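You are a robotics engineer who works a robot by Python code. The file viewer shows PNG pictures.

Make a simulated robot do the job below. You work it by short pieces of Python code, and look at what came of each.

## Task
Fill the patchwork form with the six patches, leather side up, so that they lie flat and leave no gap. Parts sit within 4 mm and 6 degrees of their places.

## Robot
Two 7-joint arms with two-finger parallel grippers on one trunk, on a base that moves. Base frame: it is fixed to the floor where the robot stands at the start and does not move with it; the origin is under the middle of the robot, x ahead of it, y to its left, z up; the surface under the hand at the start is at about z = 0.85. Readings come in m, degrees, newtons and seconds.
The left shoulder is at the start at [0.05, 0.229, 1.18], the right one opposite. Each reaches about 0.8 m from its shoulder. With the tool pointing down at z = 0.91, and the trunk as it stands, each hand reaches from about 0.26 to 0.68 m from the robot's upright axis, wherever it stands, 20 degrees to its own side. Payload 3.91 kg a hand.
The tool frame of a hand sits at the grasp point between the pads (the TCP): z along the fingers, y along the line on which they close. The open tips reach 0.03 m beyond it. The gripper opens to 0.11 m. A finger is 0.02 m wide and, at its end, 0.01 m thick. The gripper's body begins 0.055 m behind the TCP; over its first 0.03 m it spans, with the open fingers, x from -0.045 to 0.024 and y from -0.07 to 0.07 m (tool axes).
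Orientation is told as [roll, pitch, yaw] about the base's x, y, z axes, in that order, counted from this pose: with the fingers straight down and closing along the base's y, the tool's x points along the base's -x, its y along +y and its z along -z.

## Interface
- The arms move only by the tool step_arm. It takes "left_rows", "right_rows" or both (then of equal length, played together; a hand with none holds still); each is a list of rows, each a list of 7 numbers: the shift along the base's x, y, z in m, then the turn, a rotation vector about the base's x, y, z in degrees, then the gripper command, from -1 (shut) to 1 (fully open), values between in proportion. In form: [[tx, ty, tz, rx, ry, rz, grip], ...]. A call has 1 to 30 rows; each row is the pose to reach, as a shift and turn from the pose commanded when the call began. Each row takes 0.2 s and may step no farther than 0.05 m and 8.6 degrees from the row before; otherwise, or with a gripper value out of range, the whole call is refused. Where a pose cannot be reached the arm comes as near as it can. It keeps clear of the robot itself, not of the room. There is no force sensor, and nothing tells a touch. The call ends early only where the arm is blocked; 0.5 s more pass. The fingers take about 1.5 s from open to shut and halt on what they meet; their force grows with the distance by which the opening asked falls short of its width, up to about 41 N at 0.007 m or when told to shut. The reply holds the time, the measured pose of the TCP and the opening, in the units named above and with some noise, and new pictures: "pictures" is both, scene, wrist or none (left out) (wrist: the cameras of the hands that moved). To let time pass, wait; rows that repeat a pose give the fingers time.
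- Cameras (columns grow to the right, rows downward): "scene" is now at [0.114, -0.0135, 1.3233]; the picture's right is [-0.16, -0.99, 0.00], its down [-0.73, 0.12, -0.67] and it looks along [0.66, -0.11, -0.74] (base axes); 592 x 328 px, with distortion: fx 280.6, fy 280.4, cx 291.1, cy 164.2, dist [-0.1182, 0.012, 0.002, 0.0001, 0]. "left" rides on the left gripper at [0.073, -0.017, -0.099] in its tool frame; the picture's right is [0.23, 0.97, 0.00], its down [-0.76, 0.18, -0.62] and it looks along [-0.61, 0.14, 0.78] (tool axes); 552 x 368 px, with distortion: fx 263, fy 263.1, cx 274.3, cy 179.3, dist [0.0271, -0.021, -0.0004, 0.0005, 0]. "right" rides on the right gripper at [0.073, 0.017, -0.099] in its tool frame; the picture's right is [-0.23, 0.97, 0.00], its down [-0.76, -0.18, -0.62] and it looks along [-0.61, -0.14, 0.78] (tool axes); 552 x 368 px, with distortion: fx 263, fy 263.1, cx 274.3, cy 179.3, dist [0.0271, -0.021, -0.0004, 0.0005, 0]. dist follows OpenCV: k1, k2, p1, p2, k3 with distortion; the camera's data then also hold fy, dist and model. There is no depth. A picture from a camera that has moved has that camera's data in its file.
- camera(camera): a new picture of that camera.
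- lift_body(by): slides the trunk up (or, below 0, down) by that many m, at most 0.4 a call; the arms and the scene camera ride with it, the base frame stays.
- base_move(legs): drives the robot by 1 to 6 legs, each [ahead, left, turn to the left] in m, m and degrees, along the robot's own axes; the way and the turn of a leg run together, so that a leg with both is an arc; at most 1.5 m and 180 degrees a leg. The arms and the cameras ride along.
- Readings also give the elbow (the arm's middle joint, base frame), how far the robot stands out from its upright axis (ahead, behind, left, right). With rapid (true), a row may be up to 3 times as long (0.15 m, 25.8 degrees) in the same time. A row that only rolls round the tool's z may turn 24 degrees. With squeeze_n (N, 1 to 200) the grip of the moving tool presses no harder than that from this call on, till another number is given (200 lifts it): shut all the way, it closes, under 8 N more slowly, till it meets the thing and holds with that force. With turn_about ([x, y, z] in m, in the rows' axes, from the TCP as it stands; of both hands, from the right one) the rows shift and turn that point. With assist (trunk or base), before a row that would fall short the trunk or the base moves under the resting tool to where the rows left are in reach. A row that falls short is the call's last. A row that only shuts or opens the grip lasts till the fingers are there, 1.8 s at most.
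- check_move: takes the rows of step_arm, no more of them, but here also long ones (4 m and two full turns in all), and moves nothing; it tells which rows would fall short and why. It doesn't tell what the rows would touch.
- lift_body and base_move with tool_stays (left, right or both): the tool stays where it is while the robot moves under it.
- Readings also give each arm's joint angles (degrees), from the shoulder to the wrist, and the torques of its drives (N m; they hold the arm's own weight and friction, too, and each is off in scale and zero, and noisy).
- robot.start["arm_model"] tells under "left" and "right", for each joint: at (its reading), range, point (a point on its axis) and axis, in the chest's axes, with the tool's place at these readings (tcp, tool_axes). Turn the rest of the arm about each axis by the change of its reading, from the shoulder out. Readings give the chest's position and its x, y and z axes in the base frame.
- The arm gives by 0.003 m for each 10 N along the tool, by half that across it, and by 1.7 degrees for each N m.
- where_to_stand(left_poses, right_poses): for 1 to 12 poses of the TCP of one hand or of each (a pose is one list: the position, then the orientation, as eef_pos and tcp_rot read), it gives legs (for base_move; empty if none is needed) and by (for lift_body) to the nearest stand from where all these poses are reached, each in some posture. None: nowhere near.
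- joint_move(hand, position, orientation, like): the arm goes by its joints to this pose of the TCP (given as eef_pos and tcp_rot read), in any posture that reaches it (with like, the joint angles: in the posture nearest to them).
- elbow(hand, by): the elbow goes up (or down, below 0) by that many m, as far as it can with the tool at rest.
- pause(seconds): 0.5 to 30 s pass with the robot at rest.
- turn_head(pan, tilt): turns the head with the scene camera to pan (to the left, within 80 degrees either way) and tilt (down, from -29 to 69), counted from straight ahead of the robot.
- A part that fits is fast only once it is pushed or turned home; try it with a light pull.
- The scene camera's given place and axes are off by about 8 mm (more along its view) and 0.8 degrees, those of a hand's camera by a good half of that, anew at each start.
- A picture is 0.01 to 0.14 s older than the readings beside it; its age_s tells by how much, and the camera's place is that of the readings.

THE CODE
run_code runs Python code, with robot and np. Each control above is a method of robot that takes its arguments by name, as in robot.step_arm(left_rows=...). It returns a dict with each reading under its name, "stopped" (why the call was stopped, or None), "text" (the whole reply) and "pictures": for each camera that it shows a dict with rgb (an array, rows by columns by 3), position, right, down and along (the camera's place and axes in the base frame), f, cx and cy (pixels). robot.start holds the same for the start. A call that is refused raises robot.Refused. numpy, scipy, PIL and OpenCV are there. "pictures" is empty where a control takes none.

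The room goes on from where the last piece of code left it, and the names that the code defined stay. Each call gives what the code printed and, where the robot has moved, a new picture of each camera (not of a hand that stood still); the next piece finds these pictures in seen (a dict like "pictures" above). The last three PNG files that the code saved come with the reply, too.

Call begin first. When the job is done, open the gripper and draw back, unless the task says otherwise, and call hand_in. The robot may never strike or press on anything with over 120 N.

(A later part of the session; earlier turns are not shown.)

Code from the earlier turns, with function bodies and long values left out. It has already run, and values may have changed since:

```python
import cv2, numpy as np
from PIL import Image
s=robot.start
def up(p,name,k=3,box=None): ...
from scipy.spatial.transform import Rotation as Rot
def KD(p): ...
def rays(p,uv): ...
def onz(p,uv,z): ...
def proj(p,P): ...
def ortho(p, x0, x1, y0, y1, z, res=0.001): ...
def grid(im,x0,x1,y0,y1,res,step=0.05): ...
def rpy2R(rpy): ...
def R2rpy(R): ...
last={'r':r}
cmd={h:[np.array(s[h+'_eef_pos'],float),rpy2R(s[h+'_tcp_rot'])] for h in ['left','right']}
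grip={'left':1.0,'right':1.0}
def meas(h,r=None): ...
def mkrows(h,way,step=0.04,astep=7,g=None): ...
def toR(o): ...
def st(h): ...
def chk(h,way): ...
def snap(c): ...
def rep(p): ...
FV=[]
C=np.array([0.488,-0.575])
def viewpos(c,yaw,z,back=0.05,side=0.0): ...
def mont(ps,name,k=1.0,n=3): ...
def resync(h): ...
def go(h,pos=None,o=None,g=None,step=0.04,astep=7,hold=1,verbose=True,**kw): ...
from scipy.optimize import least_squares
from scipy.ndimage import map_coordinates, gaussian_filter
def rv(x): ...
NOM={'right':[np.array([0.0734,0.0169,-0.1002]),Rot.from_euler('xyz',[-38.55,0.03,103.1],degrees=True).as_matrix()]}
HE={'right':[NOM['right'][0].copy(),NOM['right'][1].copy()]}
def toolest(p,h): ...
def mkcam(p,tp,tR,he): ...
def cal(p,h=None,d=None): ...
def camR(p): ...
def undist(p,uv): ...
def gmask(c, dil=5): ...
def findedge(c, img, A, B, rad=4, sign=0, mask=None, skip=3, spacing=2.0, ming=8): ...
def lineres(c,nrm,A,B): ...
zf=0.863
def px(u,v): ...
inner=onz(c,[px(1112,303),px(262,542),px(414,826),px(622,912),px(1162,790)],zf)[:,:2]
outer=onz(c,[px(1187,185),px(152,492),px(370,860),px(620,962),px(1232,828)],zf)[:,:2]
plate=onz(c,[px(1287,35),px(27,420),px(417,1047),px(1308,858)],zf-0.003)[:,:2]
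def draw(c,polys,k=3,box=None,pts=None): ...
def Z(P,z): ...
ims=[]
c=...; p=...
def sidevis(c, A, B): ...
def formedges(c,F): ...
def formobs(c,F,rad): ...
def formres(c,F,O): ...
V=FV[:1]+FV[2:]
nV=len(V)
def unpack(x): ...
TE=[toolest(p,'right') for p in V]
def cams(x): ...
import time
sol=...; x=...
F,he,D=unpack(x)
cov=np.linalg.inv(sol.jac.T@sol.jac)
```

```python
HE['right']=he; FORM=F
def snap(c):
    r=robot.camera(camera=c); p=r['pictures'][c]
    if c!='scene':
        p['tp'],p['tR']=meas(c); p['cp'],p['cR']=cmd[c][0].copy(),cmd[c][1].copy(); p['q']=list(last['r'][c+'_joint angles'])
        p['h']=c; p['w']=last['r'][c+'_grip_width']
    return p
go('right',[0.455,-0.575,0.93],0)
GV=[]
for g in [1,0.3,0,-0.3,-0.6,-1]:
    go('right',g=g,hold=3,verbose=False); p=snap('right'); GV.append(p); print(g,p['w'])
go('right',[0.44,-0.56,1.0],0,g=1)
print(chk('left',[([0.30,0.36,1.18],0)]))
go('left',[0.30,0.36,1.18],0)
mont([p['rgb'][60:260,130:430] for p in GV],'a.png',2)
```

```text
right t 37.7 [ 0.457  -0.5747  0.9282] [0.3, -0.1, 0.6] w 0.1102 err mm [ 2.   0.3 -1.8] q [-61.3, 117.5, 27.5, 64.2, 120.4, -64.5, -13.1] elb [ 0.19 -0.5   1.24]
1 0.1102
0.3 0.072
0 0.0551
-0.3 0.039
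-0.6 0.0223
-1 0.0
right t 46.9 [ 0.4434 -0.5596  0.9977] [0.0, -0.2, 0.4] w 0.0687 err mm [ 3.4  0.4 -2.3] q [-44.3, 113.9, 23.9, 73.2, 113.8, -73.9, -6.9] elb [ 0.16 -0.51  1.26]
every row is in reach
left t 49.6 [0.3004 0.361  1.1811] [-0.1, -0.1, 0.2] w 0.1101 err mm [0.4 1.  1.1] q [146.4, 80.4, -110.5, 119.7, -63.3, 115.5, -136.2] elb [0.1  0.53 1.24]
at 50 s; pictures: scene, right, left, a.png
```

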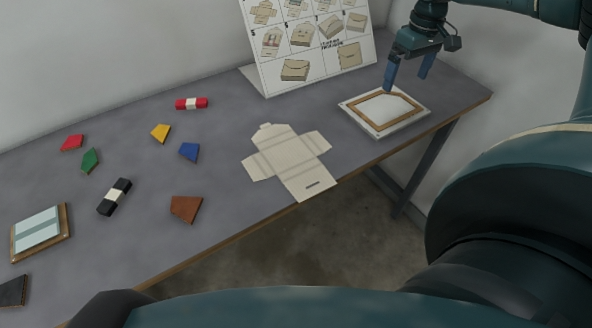

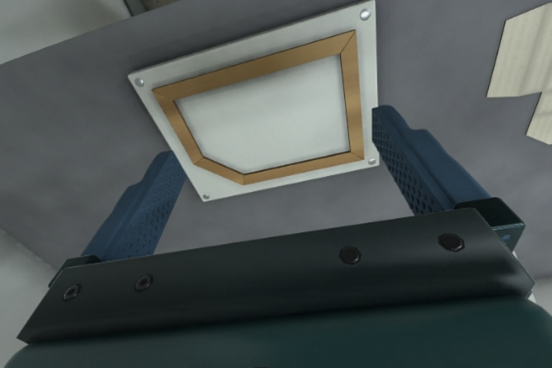

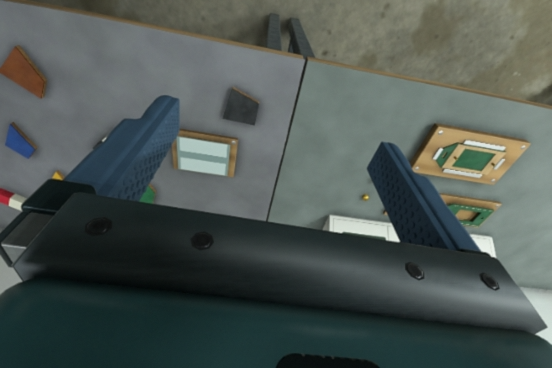

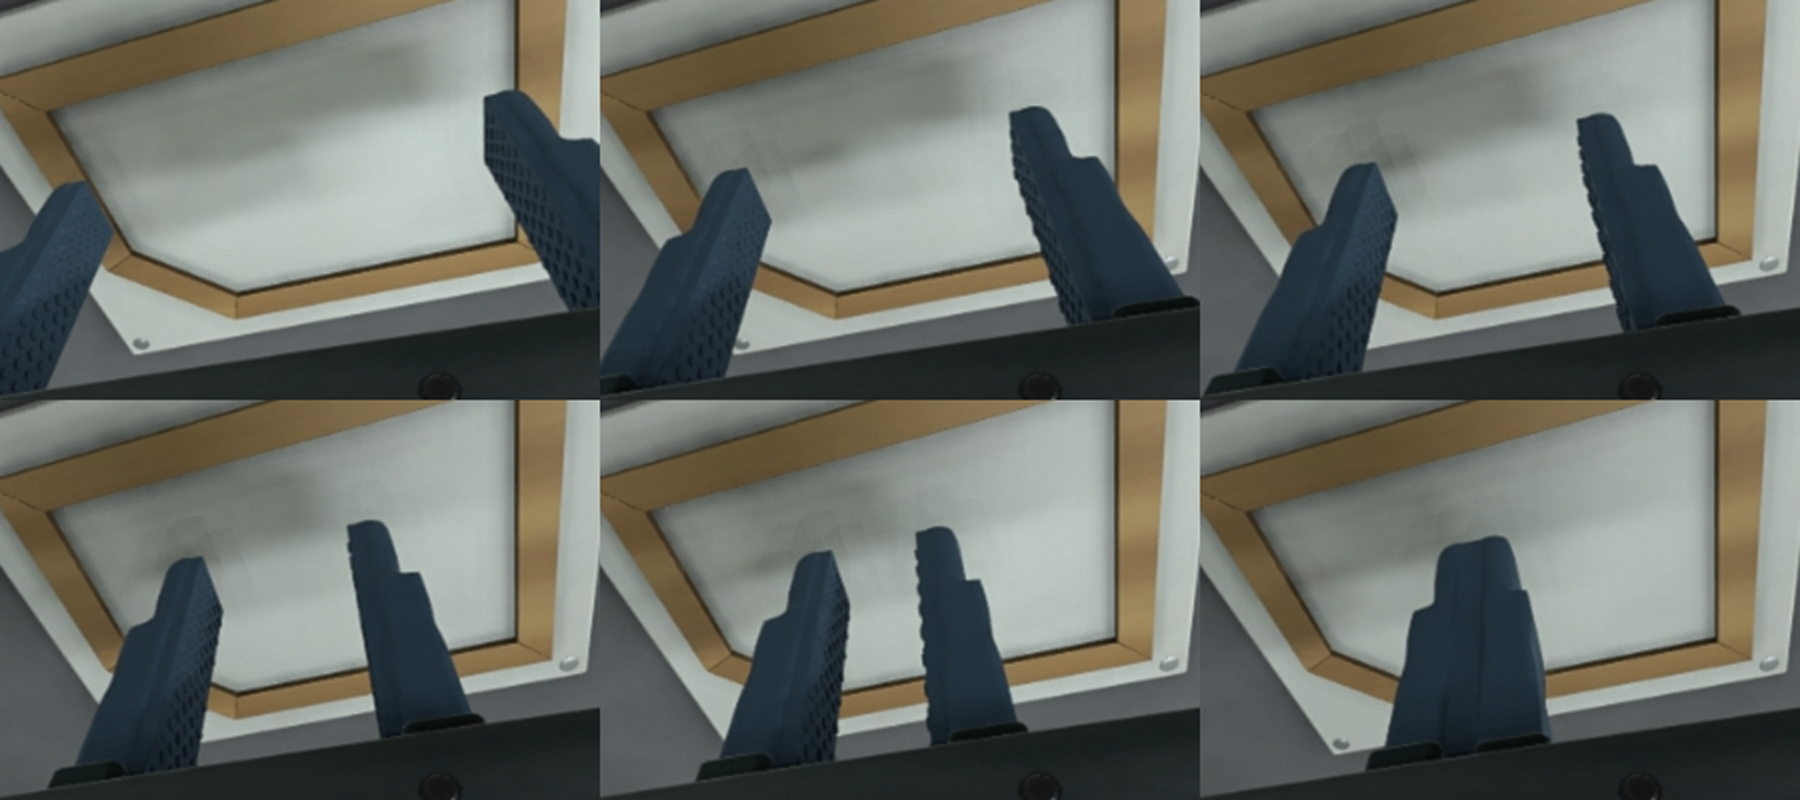

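```python
def tipP(c,sg,hw=0.010,zt=0.03):
    w=c['w']/2
    return np.array([[hw,sg*w,zt],[-hw,sg*w,zt],[-hw,sg*w,zt-0.02],[hw,sg*w,zt-0.02]])@c['tR'].T+c['tp']
ims=[]
for p in GV[:5]:
    c=cal(p)
    for sg in(-1,1):
        P=tipP(c,sg); u=proj(c,P[:2]).mean(0).astype(int); b=(u[0]-22,u[1]-22,u[0]+22,u[1]+22)
        print(p['w'],sg,b,np.round(proj(c,P[:2]),1).tolist())
        ims.append(draw(c,[(P,(255,0,0))],8,b))
mont(ims[0::2]+ims[1::2],'a.png',1,5)
```

```text
0.1102 -1 (np.int64(159), np.int64(138), np.int64(203), np.int64(182)) [[174.7, 147.1], [189.3, 173.6]]
0.1102 1 (np.int64(345), np.int64(100), np.int64(389), np.int64(144)) [[367.5, 105.8], [368.0, 138.5]]
0.072 -1 (np.int64(189), np.int64(132), np.int64(233), np.int64(176)) [[205.2, 140.6], [217.8, 168.0]]
0.072 1 (np.int64(310), np.int64(107), np.int64(354), np.int64(151)) [[330.8, 113.8], [334.2, 145.2]]
0.0551 -1 (np.int64(202), np.int64(129), np.int64(246), np.int64(173)) [[219.1, 137.7], [230.7, 165.5]]
0.0551 1 (np.int64(295), np.int64(110), np.int64(339), np.int64(154)) [[315.0, 117.2], [319.6, 148.0]]
0.039 -1 (np.int64(215), np.int64(126), np.int64(259), np.int64(170)) [[232.5, 134.9], [243.1, 163.1]]
0.039 1 (np.int64(281), np.int64(113), np.int64(325), np.int64(157)) [[300.3, 120.4], [306.1, 150.7]]
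0.0223 -1 (np.int64(229), np.int64(124), np.int64(273), np.int64(168)) [[246.6, 131.9], [256.2, 160.5]]
0.0223 1 (np.int64(266), np.int64(116), np.int64(310), np.int64(160)) [[285.3, 123.6], [292.2, 153.4]]
at 50 s; pictures: a.png
```

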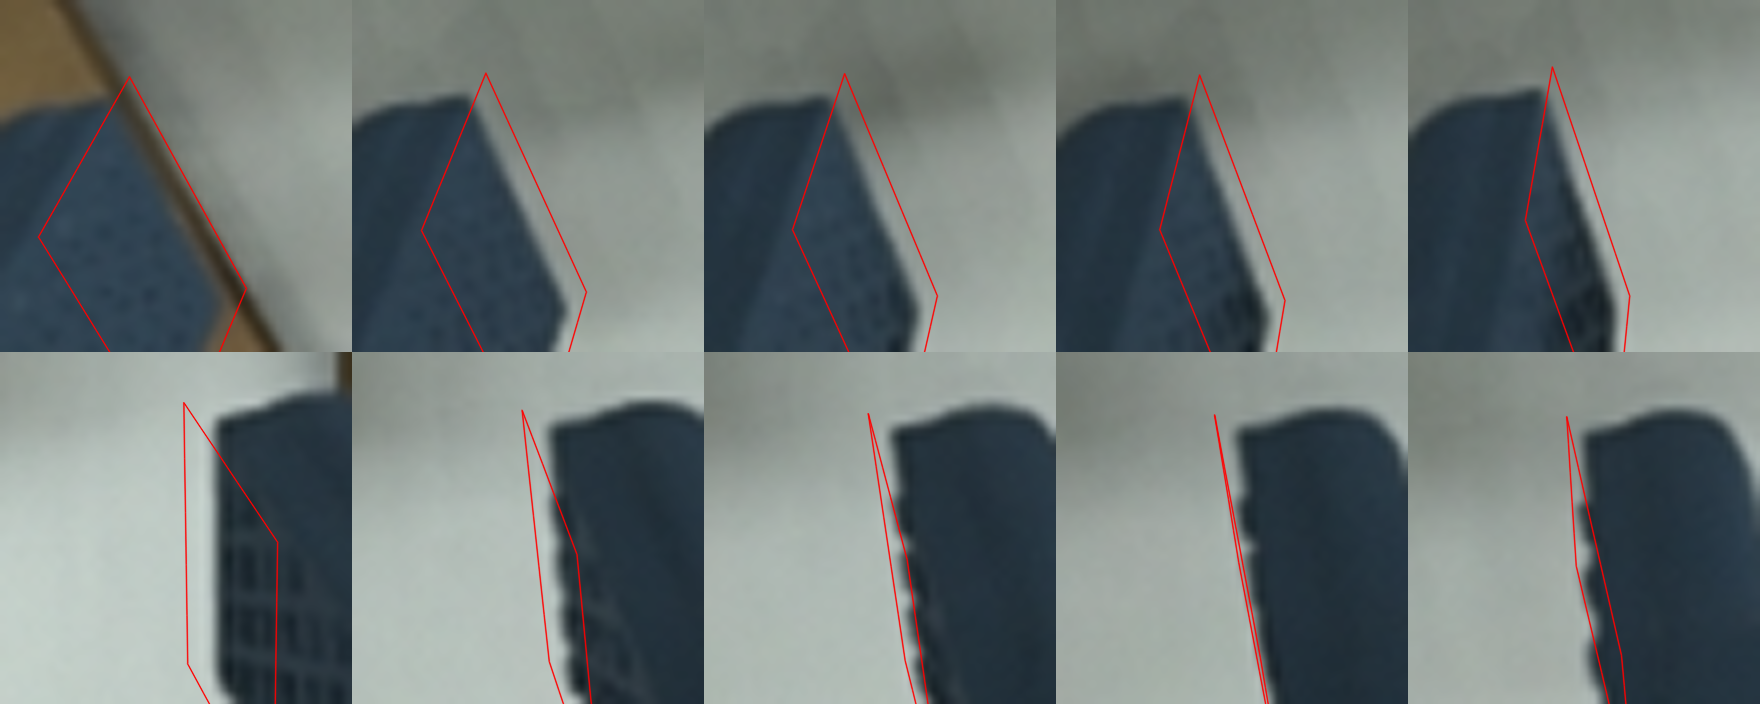

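```python
bx={(0,-1):(159,138),(0,1):(345,100),(1,-1):(189,132),(1,1):(310,107),(2,-1):(202,129),(2,1):(295,110),(3,-1):(215,126),(3,1):(281,113),(4,-1):(229,124),(4,1):(266,116)}
obs=[(0,-1,1,113,98),(1,-1,1,117,96),(2,-1,1,125,97),(3,-1,1,130,98),(4,-1,1,133,89),(0,-1,-1,224,305),(1,-1,-1,215,311),(2,-1,-1,216,314),(3,-1,-1,214,318),(4,-1,-1,209,313),
(0,1,1,216,70),(1,1,1,197,75),(2,1,1,188,78),(3,1,1,181,78),(4,1,1,175,81),(0,1,-1,218,333)]
def f2(x):
    c=mkcam(GV[0],np.zeros(3),np.eye(3),[he[0]+x[:3],he[1]]); r=[]
    for i,sg,sx,u,v in obs:
        uv=np.array(bx[i,sg])+(np.array([u,v])+.5)/8-.5
        r+=list(proj(c,[sx*x[4],sg*(GV[i]['w']/2+x[3]),0.03])[0]-uv)
    return np.array(r)
so=least_squares(f2,[0,0,0,0,0.01],x_scale=0.001); print(np.round(so.x*1000,2),np.round(so.fun,2), np.sqrt(np.diag(np.linalg.inv(so.jac.T@so.jac)))*0.3*1000)
```

```text
[-0.13 -0.29  2.89  0.94  9.73] [-0.44  0.33 -0.    0.1   0.02  0.03 -0.05  0.05 -0.14  0.16  0.29  0.37
  0.3   0.03  0.24  0.12  0.12  0.17  0.02  0.21 -0.08 -0.5  -0.14 -0.07
 -0.05 -0.01 -0.16  0.2   0.33  0.08 -0.18 -1.14] [0.20962741 0.06475211 0.35423262 0.09931651 0.0573047 ]
at 50 s; pictures: none, as the robot has not moved
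```

```python
HE['right']=[he[0]+np.array([-0.0001,-0.0002,0.00289]),he[1]]
FORM=dict(F); FORM['zf']-=0.00289; FORM['zp']-=0.00289
robot.turn_head(pan=-10,tilt=48)
PV={k:[] for k in ['brown','blue','yellow','green','red','black']}
PC=dict(brown=(0.445,-0.01),blue=(0.585,-0.064),yellow=(0.682,-0.018),green=(0.68,0.158),red=(0.772,0.197),black=(0.422,0.333))
go('right',[0.42,-0.25,1.0],0)
for n,yaws in [('brown',[0,60,-50]),('blue',[-50,10,70])]:
    for yaw in yaws:
        pos=viewpos(PC[n],yaw,0.94,0.015,0.0)
        t=chk('right',[(pos,yaw)])
        if 'every row' not in t: print(n,yaw,t); continue
        go('right',pos,yaw); PV[n].append(snap('right'))
for yaw in [-50,0,60,100]: print(yaw,chk('right',[(viewpos(PC['yellow'],yaw,0.94,0.015,0.0),yaw)]))
mont([p['rgb'][0:220,130:430] for p in PV['brown']+PV['blue']],'a.png',2)
```

```text
right t 53.0 [ 0.4202 -0.2482  1.0014] [0.0, -0.2, 0.4] w 0.11 err mm [0.2 1.8 1.4] q [-45.5, 137.0, 34.3, 113.0, 113.4, -60.1, 47.6] elb [ 0.23 -0.43  1.33]
brown 0 right hand would fall short: row 1 (row 1: joint 1, 2 at its end (1 is at the shoulder); short by 0.133 m and 0.0 degrees; another posture of the arm reaches the last pose; with assist the robot looks for a place from which the rows are in reach)
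brown 60 right hand would fall short: row 1 (row 1: joint 1, 2 at its end (1 is at the shoulder); short by 0.121 m and 31.0 degrees; another posture of the arm reaches the last pose; with assist the robot looks for a place from which the rows are in reach)
brown -50 right hand would fall short: row 1 (row 1: joint 1, 2 at its end (1 is at the shoulder); short by 0.145 m and 28.0 degrees; another posture of the arm reaches the last pose; with assist the robot looks for a place from which the rows are in reach)
blue -50 right hand would fall short: row 1 (row 1: joint 1, 2 at its end (1 is at the shoulder); short by 0.158 m and 30.0 degrees; another posture of the arm reaches the last pose; with assist the robot looks for a place from which the rows are in reach)
blue 10 right hand would fall short: row 1 (row 1: joint 1, 2 at its end (1 is at the shoulder); short by 0.145 m and 6.0 degrees; another posture of the arm reaches the last pose; with assist the robot looks for a place from which the rows are in reach)
blue 70 right hand would fall short: row 1 (row 1: joint 1, 2 at its end (1 is at the shoulder); short by 0.142 m and 41.0 degrees; another posture of the arm reaches the last pose; with assist the robot looks for a place from which the rows are in reach)
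-50 right hand would fall short: row 1 (row 1: joint 1, 2 at its end (1 is at the shoulder); short by 0.254 m and 35.0 degrees; no clear posture reaches the last pose from here; it does with the base 0.2 m ahead and 0.0 to the left; with assist the robot looks for a place from which the rows are in reach)
0 right hand would fall short: row 1 (row 1: joint 1, 2 at its end (1 is at the shoulder); short by 0.242 m and 0.0 degrees; no clear posture reaches the last pose from here; it does with the base 0.1 m ahead and 0.0 to the left; with assist the robot looks for a place from which the rows are in reach)
60 right hand would fall short: row 1 (row 1: joint 1, 2 at its end (1 is at the shoulder); short by 0.239 m and 42.0 degrees; no clear posture reaches the last pose from here; it does with the base 0.1 m ahead and 0.0 to the left; it does with the tool turned by [8.0, -29.0, 0.0] degrees about the base axes; with assist the robot looks for a place from which the rows are in reach)
100 right hand would fall short: row 1, 2 (row 1: joint 1, 2 at its end (1 is at the shoulder); short by 0.071 m and 20.0 degrees; no clear posture reaches the last pose from here; it does with the base 0.2 m ahead and 0.0 to the left; with assist the robot looks for a place from which the rows are in reach)
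Traceback (most recent call last):
  File "code14", line 15, in <module>
    mont([p['rgb'][0:220,130:430] for p in PV['brown']+PV['blue']],'a.png',2)
    ~~~~^^^^^^^^^^^^^^^^^^^^^^^^^^^^^^^^^^^^^^^^^^^^^^^^^^^^^^^^^^^^^^^^^^^^^
  File "code7", line 12, in mont
    up(np.vstack([np.hstack(ims[i:i+n]) for i in range(0,len(ims),n)]),name,k)
       ~~~~~~~~~^^^^^^^^^^^^^^^^^^^^^^^^^^^^^^^^^^^^^^^^^^^^^^^^^^^^^^
ValueError: need at least one array to concatenate
at 53 s; pictures: scene, right
```

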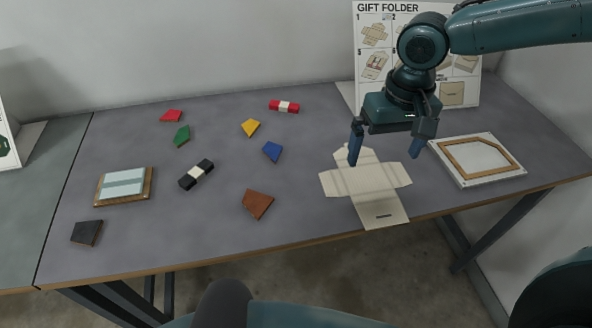

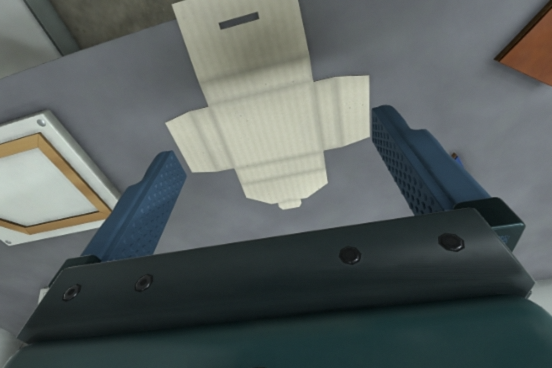

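```python
AM=s['arm_model']
def rod(a,t):
    K=np.array([[0,-a[2],a[1]],[a[2],0,-a[0]],[-a[1],a[0],0]]); return np.eye(3)+np.sin(t)*K+(1-np.cos(t))*K@K
def fk(h,q,jac=False):
    m=AM[h]; R=np.eye(3); t=np.zeros(3); ax=[];pt=[]
    for i in range(7):
        a=np.array(m['axis'][i]); a=a/np.linalg.norm(a); p=np.array(m['point'][i])
        ax.append(R@a); pt.append(R@p+t)
        Ri=rod(a,np.radians(q[i]-m['at'][i])); t=R@(p-Ri@p)+t; R=R@Ri
    P=R@np.array(m['tcp'])+t; Rt=R@np.array(m['tool_axes']).T
    if jac:
        ax=np.array(ax); pt=np.array(pt); return P,Rt,np.vstack([np.cross(ax,P-pt).T,ax.T]),pt
    return P,Rt
def ik(h,P,R,q0,it=60):
    rg=np.array(AM[h]['range']); mid=rg.mean(1); hw=(rg[:,1]-rg[:,0])/2; q=np.array(q0,float)
    for k in range(it):
        p,Rt,J,pt=fk(h,q,True); e=np.r_[P-p,Rot.from_matrix(R@Rt.T).as_rotvec()*0.3]; J=J*np.array([1,1,1,.3,.3,.3])[:,None]
        Jp=J.T@np.linalg.inv(J@J.T+1e-4*np.eye(6)); u=(q-mid)/hw; u[6]=0
        dq=Jp@e+(np.eye(7)-Jp@J)@(-0.3*u**5)*(k<it-8)
        dq*=min(1,0.3/np.abs(dq).max()); q=np.clip(q+np.degrees(dq),rg[:,0],rg[:,1])
    return q,np.linalg.norm(e),np.minimum(q-rg[:,0],rg[:,1]-q)[:6].min(),pt[3]
rng=np.random.default_rng(0); rg=np.array(AM['right']['range'])
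print(fk('right',last['r']['right_joint angles'])[0]+last['r']['chest position'])
for P in [(0.45,-0.23,-0.29),(0.45,0.0,-0.29),(0.49,-0.57,-0.29),(0.6,-0.2,-0.29)]:
    sols=[]
    for k in range(14):
        q,e,mg,el=ik('right',np.array(P),toR(0),rng.uniform(rg[:,0],rg[:,1]),50)
        if e<1e-3 and not any(np.abs(q-o[0])[:6].max()<15 for o in sols): sols.append((q,mg,el))
    print(P)
    for q,mg,el in sols: print('  ',np.round(q),round(mg),np.round(el,2))
```

```text
[ 0.42105618 -0.24743964  1.00205326]
(0.45, -0.23, -0.29)
   [  73.   50.  -86.  103. -103.   84. -127.] 31 [ 0.25 -0.45 -0.06]
   [-66. 144.  37. 103. 104. -50.  52.] 0 [ 0.29 -0.4   0.09]
(0.45, 0.0, -0.29)
   [  87.   12. -105.   87.  -92.   75. -105.] 35 [ 0.36 -0.27 -0.02]
   [ 69.  13. -81.  87.  69. -93.  72.] 22 [ 0.34 -0.28 -0.11]
(0.49, -0.57, -0.29)
   [ 70.  12.  76.  52. -63. -92. -62.] 23 [ 0.33 -0.31 -0.1 ]
   [ 85.  12. 105.  52.  85.  76. 115.] 35 [ 0.35 -0.31 -0.03]
   [ 69.  62. -75.  52.  84. -81. -11.] 34 [ 0.2  -0.49 -0.05]
(0.6, -0.2, -0.29)
   [ 79.  24. -88.  55.  83. -82.  31.] 33 [ 0.34 -0.34 -0.06]
   [  70.   22.  -68.   55. -113.   90. -151.] 25 [ 0.33 -0.33 -0.09]
   [  82.   24.  -96.   55.  -91.   79. -149.] 36 [ 0.34 -0.34 -0.04]
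   [  57.   12.  -32.   55.   33. -103.   18.] 12 [ 0.32 -0.28 -0.15]
at 53 s; pictures: none, as the robot has not moved
```

```python
go('right',[0.42,-0.33,1.12],0)
q,e,mg,el=ik('right',np.array([0.42,-0.30,1.10-1.18]),toR(0),[73,50,-86,103,77,-84,53]); print(np.round(q),e,mg,el)
try:
    r=robot.joint_move(hand='right',position=[0.42,-0.30,1.10],orientation=[0,0,0],like=[float(v) for v in q]); last['r']=r; print(r['text'])
    cmd['right']=[np.array([0.42,-0.30,1.10]),toR(0)]
except robot.Refused as e: print(e)
```

```text
right t 54.4 [ 0.4229 -0.3286  1.12  ] [0.1, -0.2, 0.5] w 0.11 err mm [2.9 1.4 0. ] q [-28.9, 126.8, 33.6, 104.1, 120.7, -81.6, 31.0] elb [ 0.16 -0.47  1.34]
[112.  63. -97. 108. 103. -99.  45.] 3.8033455664413535e-16 15.770402302142202 [ 0.19816653 -0.49597951  0.05727603]
time: 59.5
left_eef_pos: [0.2998, 0.3598, 1.1831]
left_tcp_rot: [0.0, -0.1, 0.2]
left_grip_width: 0.1101
left_joint angles: [145.9, 80.5, -110.2, 119.9, -63.4, 115.4, -136.1]
left_joint torques: [6.86, -7.42, 4.87, -2.16, 0.11, 0.18, 0.25]
left_elbow: [0.0949, 0.5312, 1.2354]
right_eef_pos: [0.4202, -0.2998, 1.101]
right_tcp_rot: [-0.1, -0.1, 0.0]
right_grip_width: 0.11
right_joint angles: [107.3, 63.1, -90.9, 107.7, 101.9, -101.3, 45.7]
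right_joint torques: [7.83, -1.72, 6.78, -1.3, 0.08, -0.03, -0.04]
right_elbow: [0.2003, -0.4953, 1.2256]
trunk travel left (down, up): [-0.4, 0.103]
robot x, y, heading: [0.0034, 0.001, -0.2]
stands out: [0.468, 0.295, 0.596, 0.559]
chest position: [0.0007, 0.0004, 1.1812]
chest axes: [[1.0, 0.0, 0.0002], [0.0, 1.0, -0.0001], [-0.0002, 0.0001, 1.0]]
head pan, tilt: [-10.0, 47.9]
at 60 s; pictures: scene, right
```

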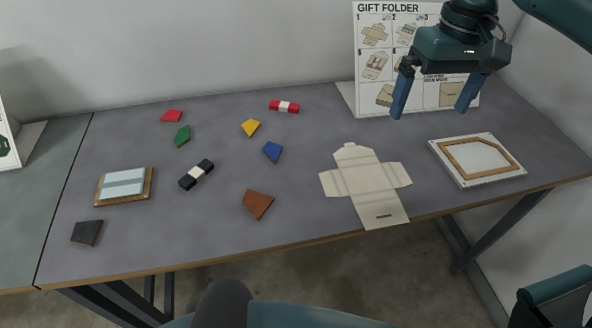

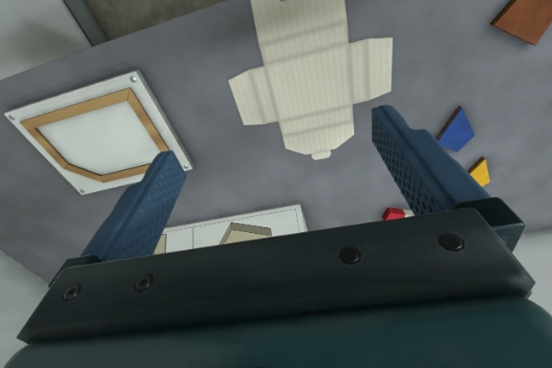

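```python
print(chk('right',[([0.33,-0.42,1.05],100)]))
go('right',[0.33,-0.42,1.05],100); p=snap('right'); B1=p
up(p,'a.png',3)
c=cal(p); b=(-0.5,0.7,-0.6,0.8)
Image.fromarray(grid(ortho(c,*b,0.0,0.0015),*b,0.0015,0.1)).save('b.png')
print(robot.where_to_stand(right_poses=[[0.772,0.197,0.885,0,0,0],[0.772,0.197,0.95,0,0,0]])['text'])
print(robot.where_to_stand(left_poses=[[0.772,0.197,0.885,0,0,0],[0.772,0.197,0.95,0,0,0]])['text'])
```

```text
every row is in reach
right t 63.1 [ 0.3303 -0.4207  1.0499] [0.0, 0.2, 100.2] w 0.11 err mm [ 0.3 -0.7 -0.1] q [101.5, 91.7, -89.0, 118.9, 95.6, -101.1, -72.4] elb [ 0.06 -0.54  1.18]
legs: [[0.075, 0.225, 0.0], [0.0, 0.0, 60.0]]
by: 0.0
legs: [[0.15, 0.0, 0.0], [0.0, 0.0, -30.0]]
by: 0.0
at 63 s; pictures: scene, right, a.png, b.png
```

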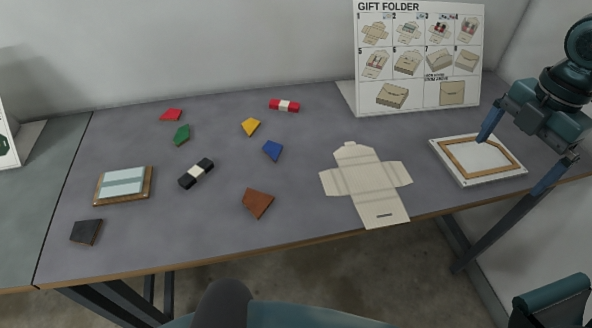

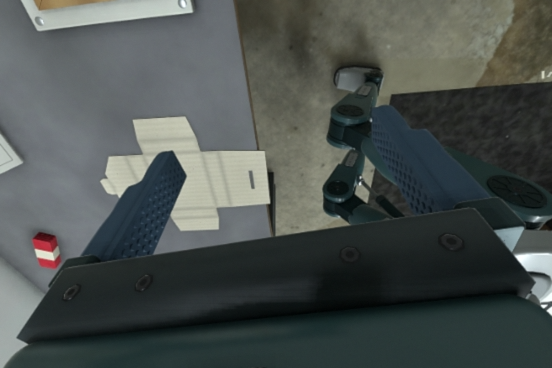

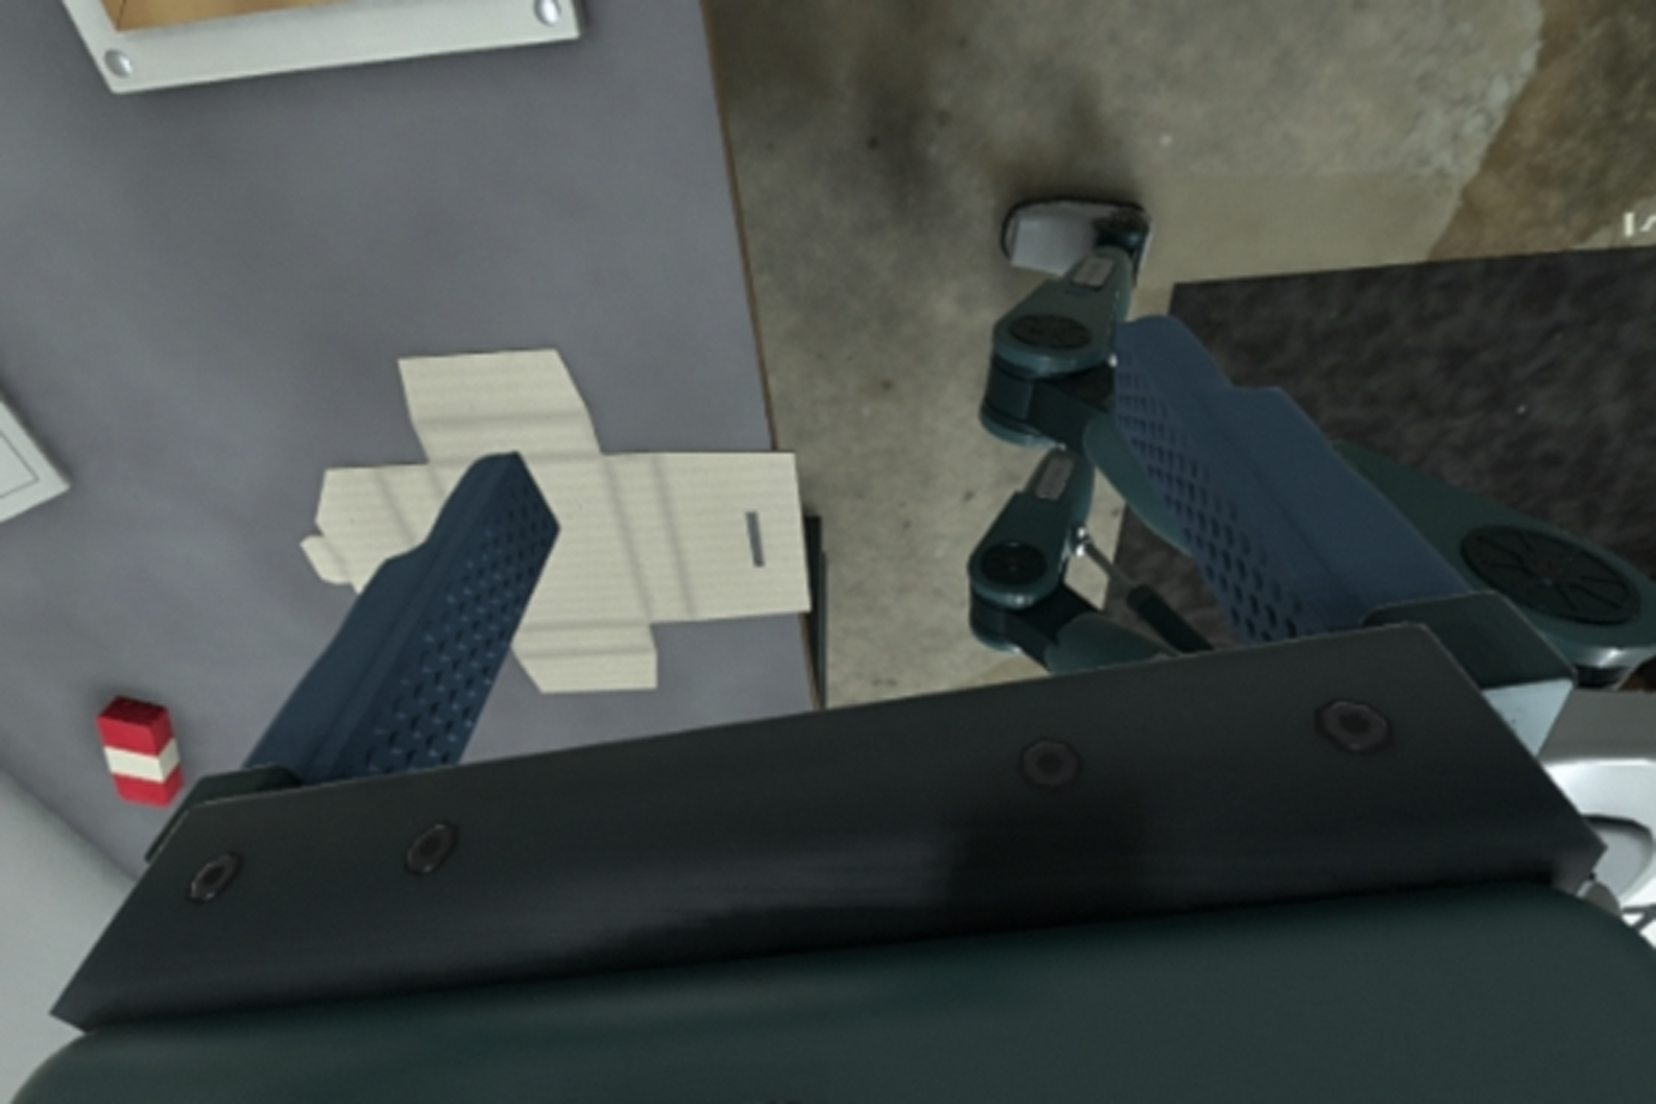

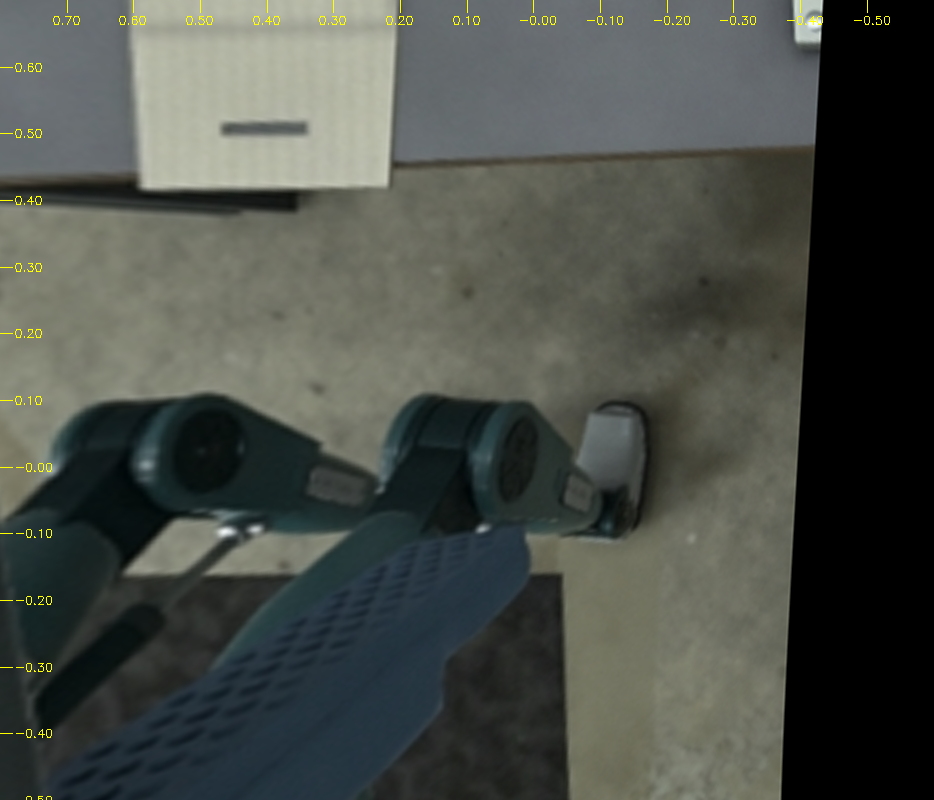

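```python
go('right',[0.42,-0.3,1.02],60)
def survey(n,yaws,z=0.94,back=0.015):
    for yaw in yaws:
        pos=viewpos(PC[n],yaw,z,back,0.0)
        t=chk('right',[(pos,yaw)])
        if 'every row' not in t: print(n,yaw,t); continue
        go('right',pos,yaw); PV[n].append(snap('right'))
survey('brown',[70,10,-60]); survey('blue',[-60,10,80])
mont([p['rgb'][0:220,130:430] for p in PV['brown']+PV['blue']],'a.png',2)
```

```text
right t 65.0 [ 0.4198 -0.2997  1.0194] [-0.2, 0.1, 59.9] w 0.11 err mm [-0.2  0.3 -0.6] q [99.5, 65.0, -96.4, 111.4, 94.4, -90.7, -13.7] elb [ 0.2  -0.5   1.21]
right t 67.1 [ 0.4398 -0.0259  0.9412] [-0.2, -0.1, 70.1] w 0.11 err mm [-0.1 -1.8  1.2] q [87.9, 18.7, -97.6, 94.8, 87.1, -81.8, 6.5] elb [ 0.35 -0.31  1.17]
right t 69.4 [ 0.4307 -0.0137  0.9397] [-0.1, 0.2, 10.0] w 0.11 err mm [ 0.5 -1.1 -0.3] q [85.7, 16.9, -95.7, 94.8, 85.4, -83.5, 68.2] elb [ 0.35 -0.3   1.16]
right t 71.8 [0.437  0.0034 0.94  ] [-0.2, 0.1, -60.1] w 0.11 err mm [-0.5  0.4  0. ] q [85.9, 13.8, -94.9, 91.2, 86.1, -84.3, 137.6] elb [ 0.35 -0.28  1.16]
right t 73.2 [ 0.5759 -0.0503  0.9373] [-0.2, 0.2, -59.7] w 0.11 err mm [-1.6  0.7 -2.7] q [85.6, 8.3, -93.4, 54.9, 89.0, -84.4, 106.5] elb [ 0.36 -0.25  1.16]
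right t 76.0 [ 0.5715 -0.0664  0.9397] [-0.1, 0.0, 10.2] w 0.11 err mm [ 1.3  0.2 -0.3] q [87.1, 12.1, -95.3, 60.0, 90.5, -83.5, 37.9] elb [ 0.36 -0.27  1.16]
right t 78.6 [ 0.5831 -0.0782  0.9401] [0.1, -0.1, 80.1] w 0.11 err mm [0.7 0.6 0.1] q [85.8, 12.1, -93.3, 56.5, 88.9, -84.1, -35.5] elb [ 0.36 -0.27  1.16]
at 79 s; pictures: scene, right, a.png
```

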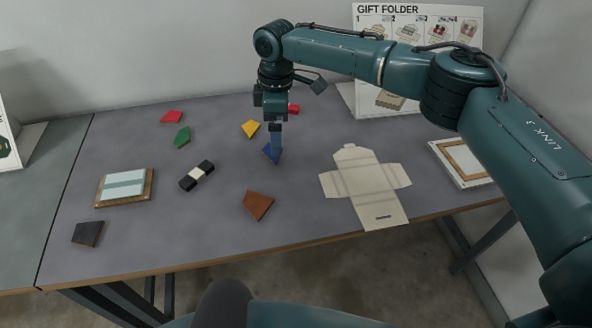

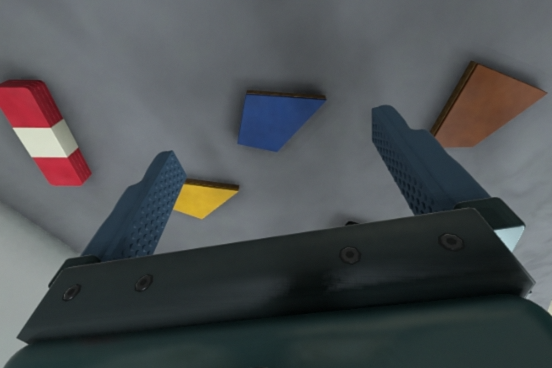

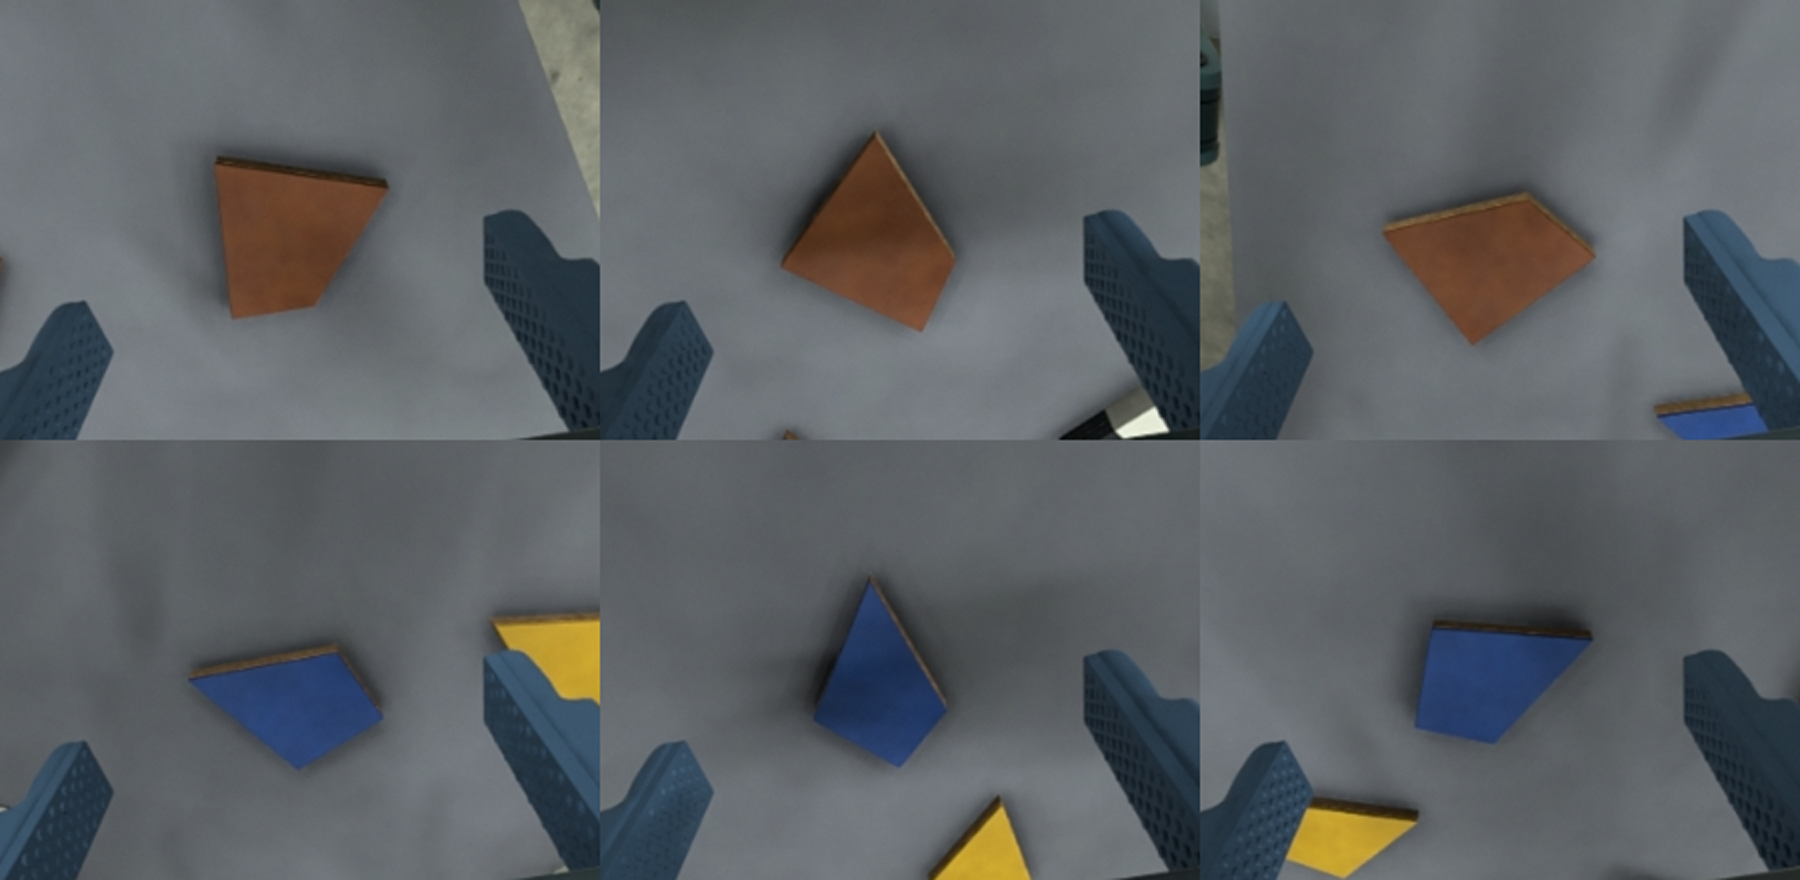

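```python
up(PV['brown'][2],'b.png',10,(210,80,340,180))
go('right',[0.48,-0.2,1.02],20)
def drive(legs):
    r=robot.base_move(legs=legs); last['r']=r
    if r['stopped']: print('STOPPED',r['stopped']); print(r['text'])
    print('base',r['robot x, y, heading'],'chest',r['chest position'])
    resync('left'); resync('right'); st('right'); return r
def driveto(x,y,hd):
    bx_,by_,bh=last['r']['robot x, y, heading']; a=np.radians(bh)
    dx,dy=x-bx_,y-by_
    ah,lf=dx*np.cos(a)+dy*np.sin(a),-dx*np.sin(a)+dy*np.cos(a)
    legs=[[float(ah),float(lf),0.0]]
    if abs(hd-bh)>3: legs.append([0.0,0.0,float(hd-bh)])
    return drive(legs)
r=driveto(0.09,0.2,0); print(r['text'])
survey('yellow',[20,80,-55])
mont([p['rgb'][0:220,130:430] for p in PV['yellow']],'a.png',2)
```

```text
right t 81.0 [ 0.481 -0.2    1.021] [0.2, 0.0, 20.0] w 0.11 err mm [1. 0. 1.] q [95.6, 43.8, -92.0, 97.4, 94.4, -91.4, 33.7] elb [ 0.28 -0.43  1.2 ]
base [0.085, 0.1958, 0.5] chest [0.0848, 0.1973, 1.18]
right t 83.4 [5.6570e-01 1.0000e-04 1.0207e+00] [0.1, 0.0, 20.3] w 0.11 err mm [0. 0. 0.] q [95.6, 43.8, -92.0, 97.3, 94.3, -91.4, 33.5] elb [ 0.37 -0.23  1.2 ]
time: 83.4
left_eef_pos: [0.3818, 0.5594, 1.1813]
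left_tcp_rot: [0.0, 0.0, 0.4]
left_grip_width: 0.1101
left_joint angles: [148.1, 80.2, -112.4, 119.7, -63.2, 115.1, -136.3]
left_joint torques: [6.8, -7.84, 4.86, -1.99, 0.04, 0.13, 0.31]
left_elbow: [0.1758, 0.7306, 1.2377]
right_eef_pos: [0.5657, 0.0001, 1.0207]
right_tcp_rot: [0.1, 0.0, 20.3]
right_grip_width: 0.11
right_joint angles: [95.6, 43.8, -92.0, 97.3, 94.3, -91.4, 33.5]
right_joint torques: [10.35, 0.06, 7.13, -0.21, 0.04, 0.07, -0.04]
right_elbow: [0.3709, -0.2264, 1.2025]
trunk travel left (down, up): [-0.399, 0.104]
robot x, y, heading: [0.085, 0.1958, 0.5]
stands out: [0.528, 0.295, 0.596, 0.492]
chest position: [0.0848, 0.1973, 1.18]
chest axes: [[1.0, 0.0057, 0.0002], [-0.0057, 1.0, 0.0005], [-0.0002, -0.0005, 1.0]]
head pan, tilt: [-10.1, 47.9]
right t 84.8 [ 0.6672 -0.0212  0.9411] [0.1, 0.1, 19.9] w 0.11 err mm [-0.7  1.9  1.1] q [86.4, 31.5, -93.1, 65.7, 89.3, -84.3, 14.8] elb [ 0.41 -0.18  1.16]
right t 86.9 [ 0.6804 -0.0307  0.9419] [0.1, 0.0, 80.2] w 0.11 err mm [1.  2.1 1.9] q [86.7, 30.1, -93.9, 60.5, 90.4, -83.9, -49.4] elb [ 0.42 -0.17  1.16]
right t 91.2 [ 0.6758 -0.0048  0.9398] [-0.1, 0.1, -55.2] w 0.11 err mm [ 2.4  0.9 -0.2] q [85.6, 28.3, -92.5, 62.6, 88.7, -84.3, 89.8] elb [ 0.42 -0.16  1.16]
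at 91 s; pictures: scene, right, left, b.png, a.png
```

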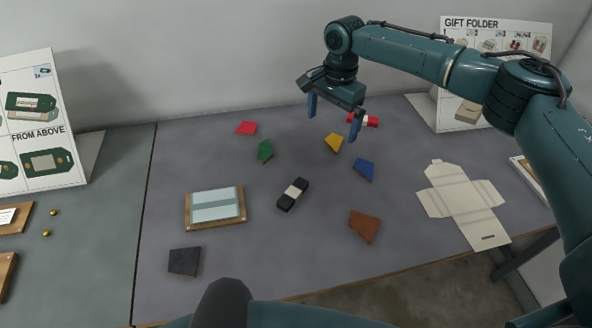

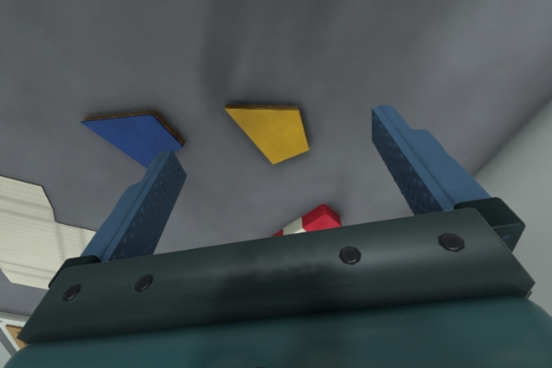

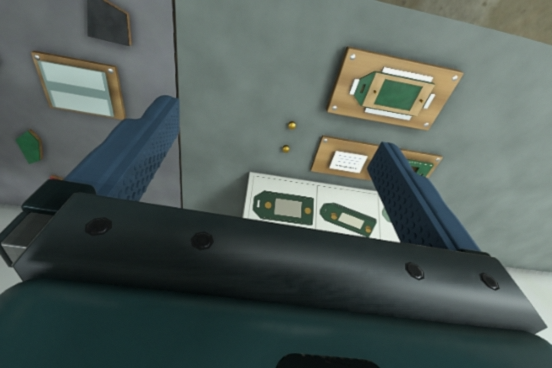

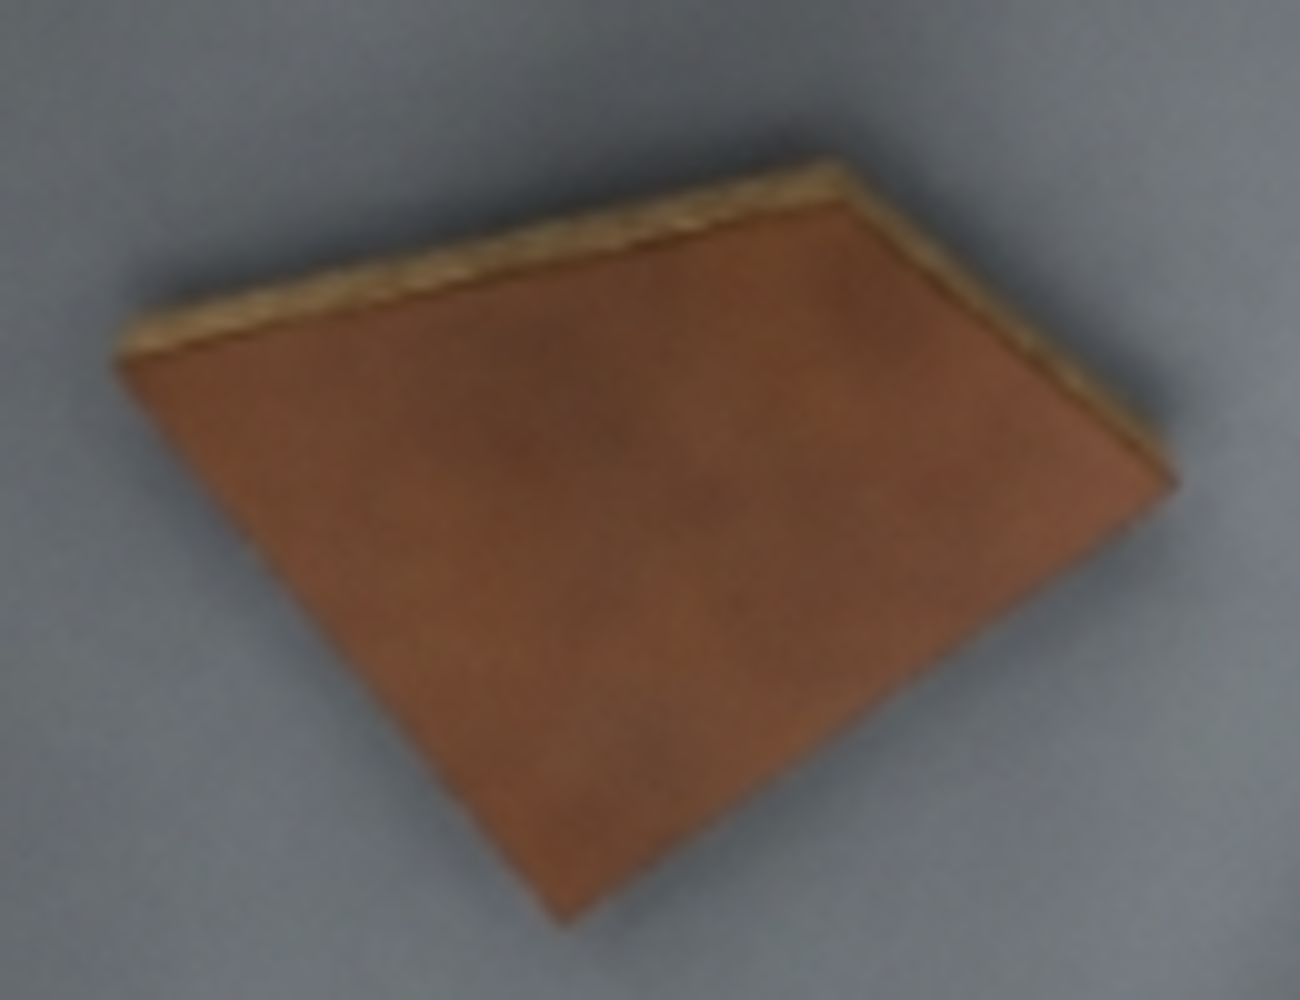

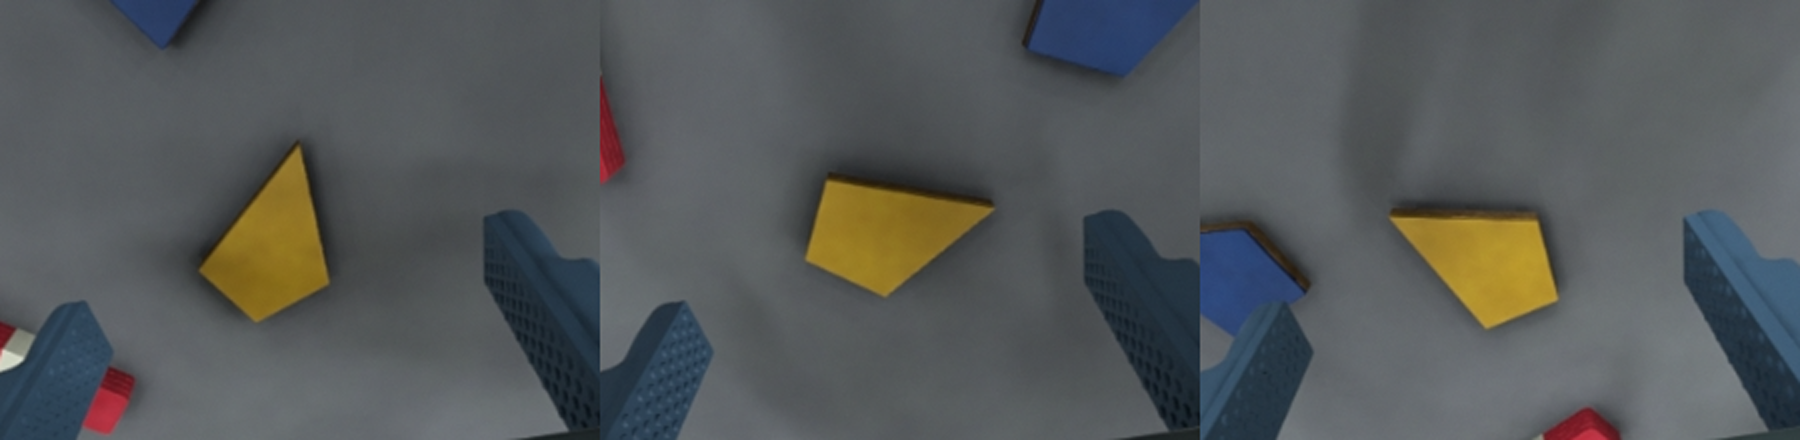

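```python
go('right',[0.56,0.0,1.02],0)
r=driveto(0.09,0.39,20)
survey('green',[20,80,-50])
go('right',[0.70,0.19,0.99],0); p=snap('right'); c=cal(p)
b=(0.55,1.0,-0.1,0.5)
Image.fromarray(grid(ortho(c,*b,0.85,0.0005),*b,0.0005)).save('b.png')
mont([p['rgb'][0:220,130:430] for p in PV['green']],'a.png',2)
```

```text
right t 93.5 [5.6010e-01 8.0000e-04 1.0218e+00] [0.0, 0.1, -0.1] w 0.11 err mm [0.1 0.8 1.8] q [92.0, 44.7, -88.3, 99.1, 91.9, -92.8, 54.8] elb [ 0.37 -0.23  1.2 ]
STOPPED stopped in leg 1: the robot was blocked (the scanner: something stands in the base's way); the commanded pose is now the measured one
time: 98.8
left_eef_pos: [0.3852, 0.6653, 1.1804]
left_tcp_rot: [0.0, 0.0, 0.4]
left_grip_width: 0.1101
left_joint angles: [147.5, 81.1, -112.9, 120.7, -64.1, 114.4, -136.3]
left_joint torques: [6.17, -7.34, 4.79, -1.98, 0.11, 0.11, 0.27]
left_elbow: [0.1773, 0.8362, 1.24]
right_eef_pos: [0.5629, 0.1064, 1.0215]
right_tcp_rot: [0.0, 0.1, -0.2]
right_grip_width: 0.11
right_joint angles: [91.9, 44.6, -88.3, 99.0, 92.0, -92.8, 54.8]
right_joint torques: [10.24, -0.01, 7.0, -0.3, 0.03, 0.02, 0.0]
right_elbow: [0.375, -0.1283, 1.194]
trunk travel left (down, up): [-0.407, 0.096]
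robot x, y, heading: [0.0885, 0.3058, 0.2]
stands out: [0.523, 0.295, 0.597, 0.495]
chest position: [0.086, 0.3041, 1.1877]
chest axes: [[1.0, 0.0049, 0.0], [-0.0049, 1.0, 0.0], [0.0, 0.0, 1.0]]
head pan, tilt: [-10.0, 47.9]
stopped in leg 1: the robot was blocked (the scanner: something stands in the base's way); the commanded pose is now the measured one
base [0.0885, 0.3058, 0.2] chest [0.086, 0.3041, 1.1877]
right t 98.8 [0.5629 0.1064 1.0215] [0.0, 0.1, -0.2] w 0.11 err mm [0. 0. 0.] q [91.9, 44.6, -88.3, 99.0, 92.0, -92.8, 54.8] elb [ 0.38 -0.13  1.19]
right t 100.4 [0.6665 0.1502 0.936 ] [-0.1, 0.2, 20.3] w 0.11 err mm [ 0.6 -2.7 -4. ] q [83.5, 23.9, -90.3, 64.5, 85.9, -85.0, 20.7] elb [ 0.43 -0.03  1.15]
right t 102.5 [0.677  0.143  0.9384] [0.1, 0.2, 80.4] w 0.11 err mm [-0.4 -0.2 -1.6] q [84.4, 23.0, -91.3, 60.8, 87.2, -84.6, -42.2] elb [ 0.43 -0.03  1.15]
right t 106.8 [0.6707 0.1685 0.9387] [-0.2, 0.0, -49.9] w 0.11 err mm [ 0.3 -1.  -1.3] q [84.0, 20.7, -89.9, 62.0, 86.2, -85.8, 91.6] elb [ 0.43 -0.01  1.15]
right t 108.8 [0.7002 0.1911 0.9894] [-0.1, 0.1, 0.2] w 0.11 err mm [ 0.2  1.1 -0.6] q [88.6, 12.3, -88.8, 48.2, 88.3, -89.8, 35.9] elb [0.45 0.03 1.18]
at 109 s; pictures: scene, right, left, b.png, a.png
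```

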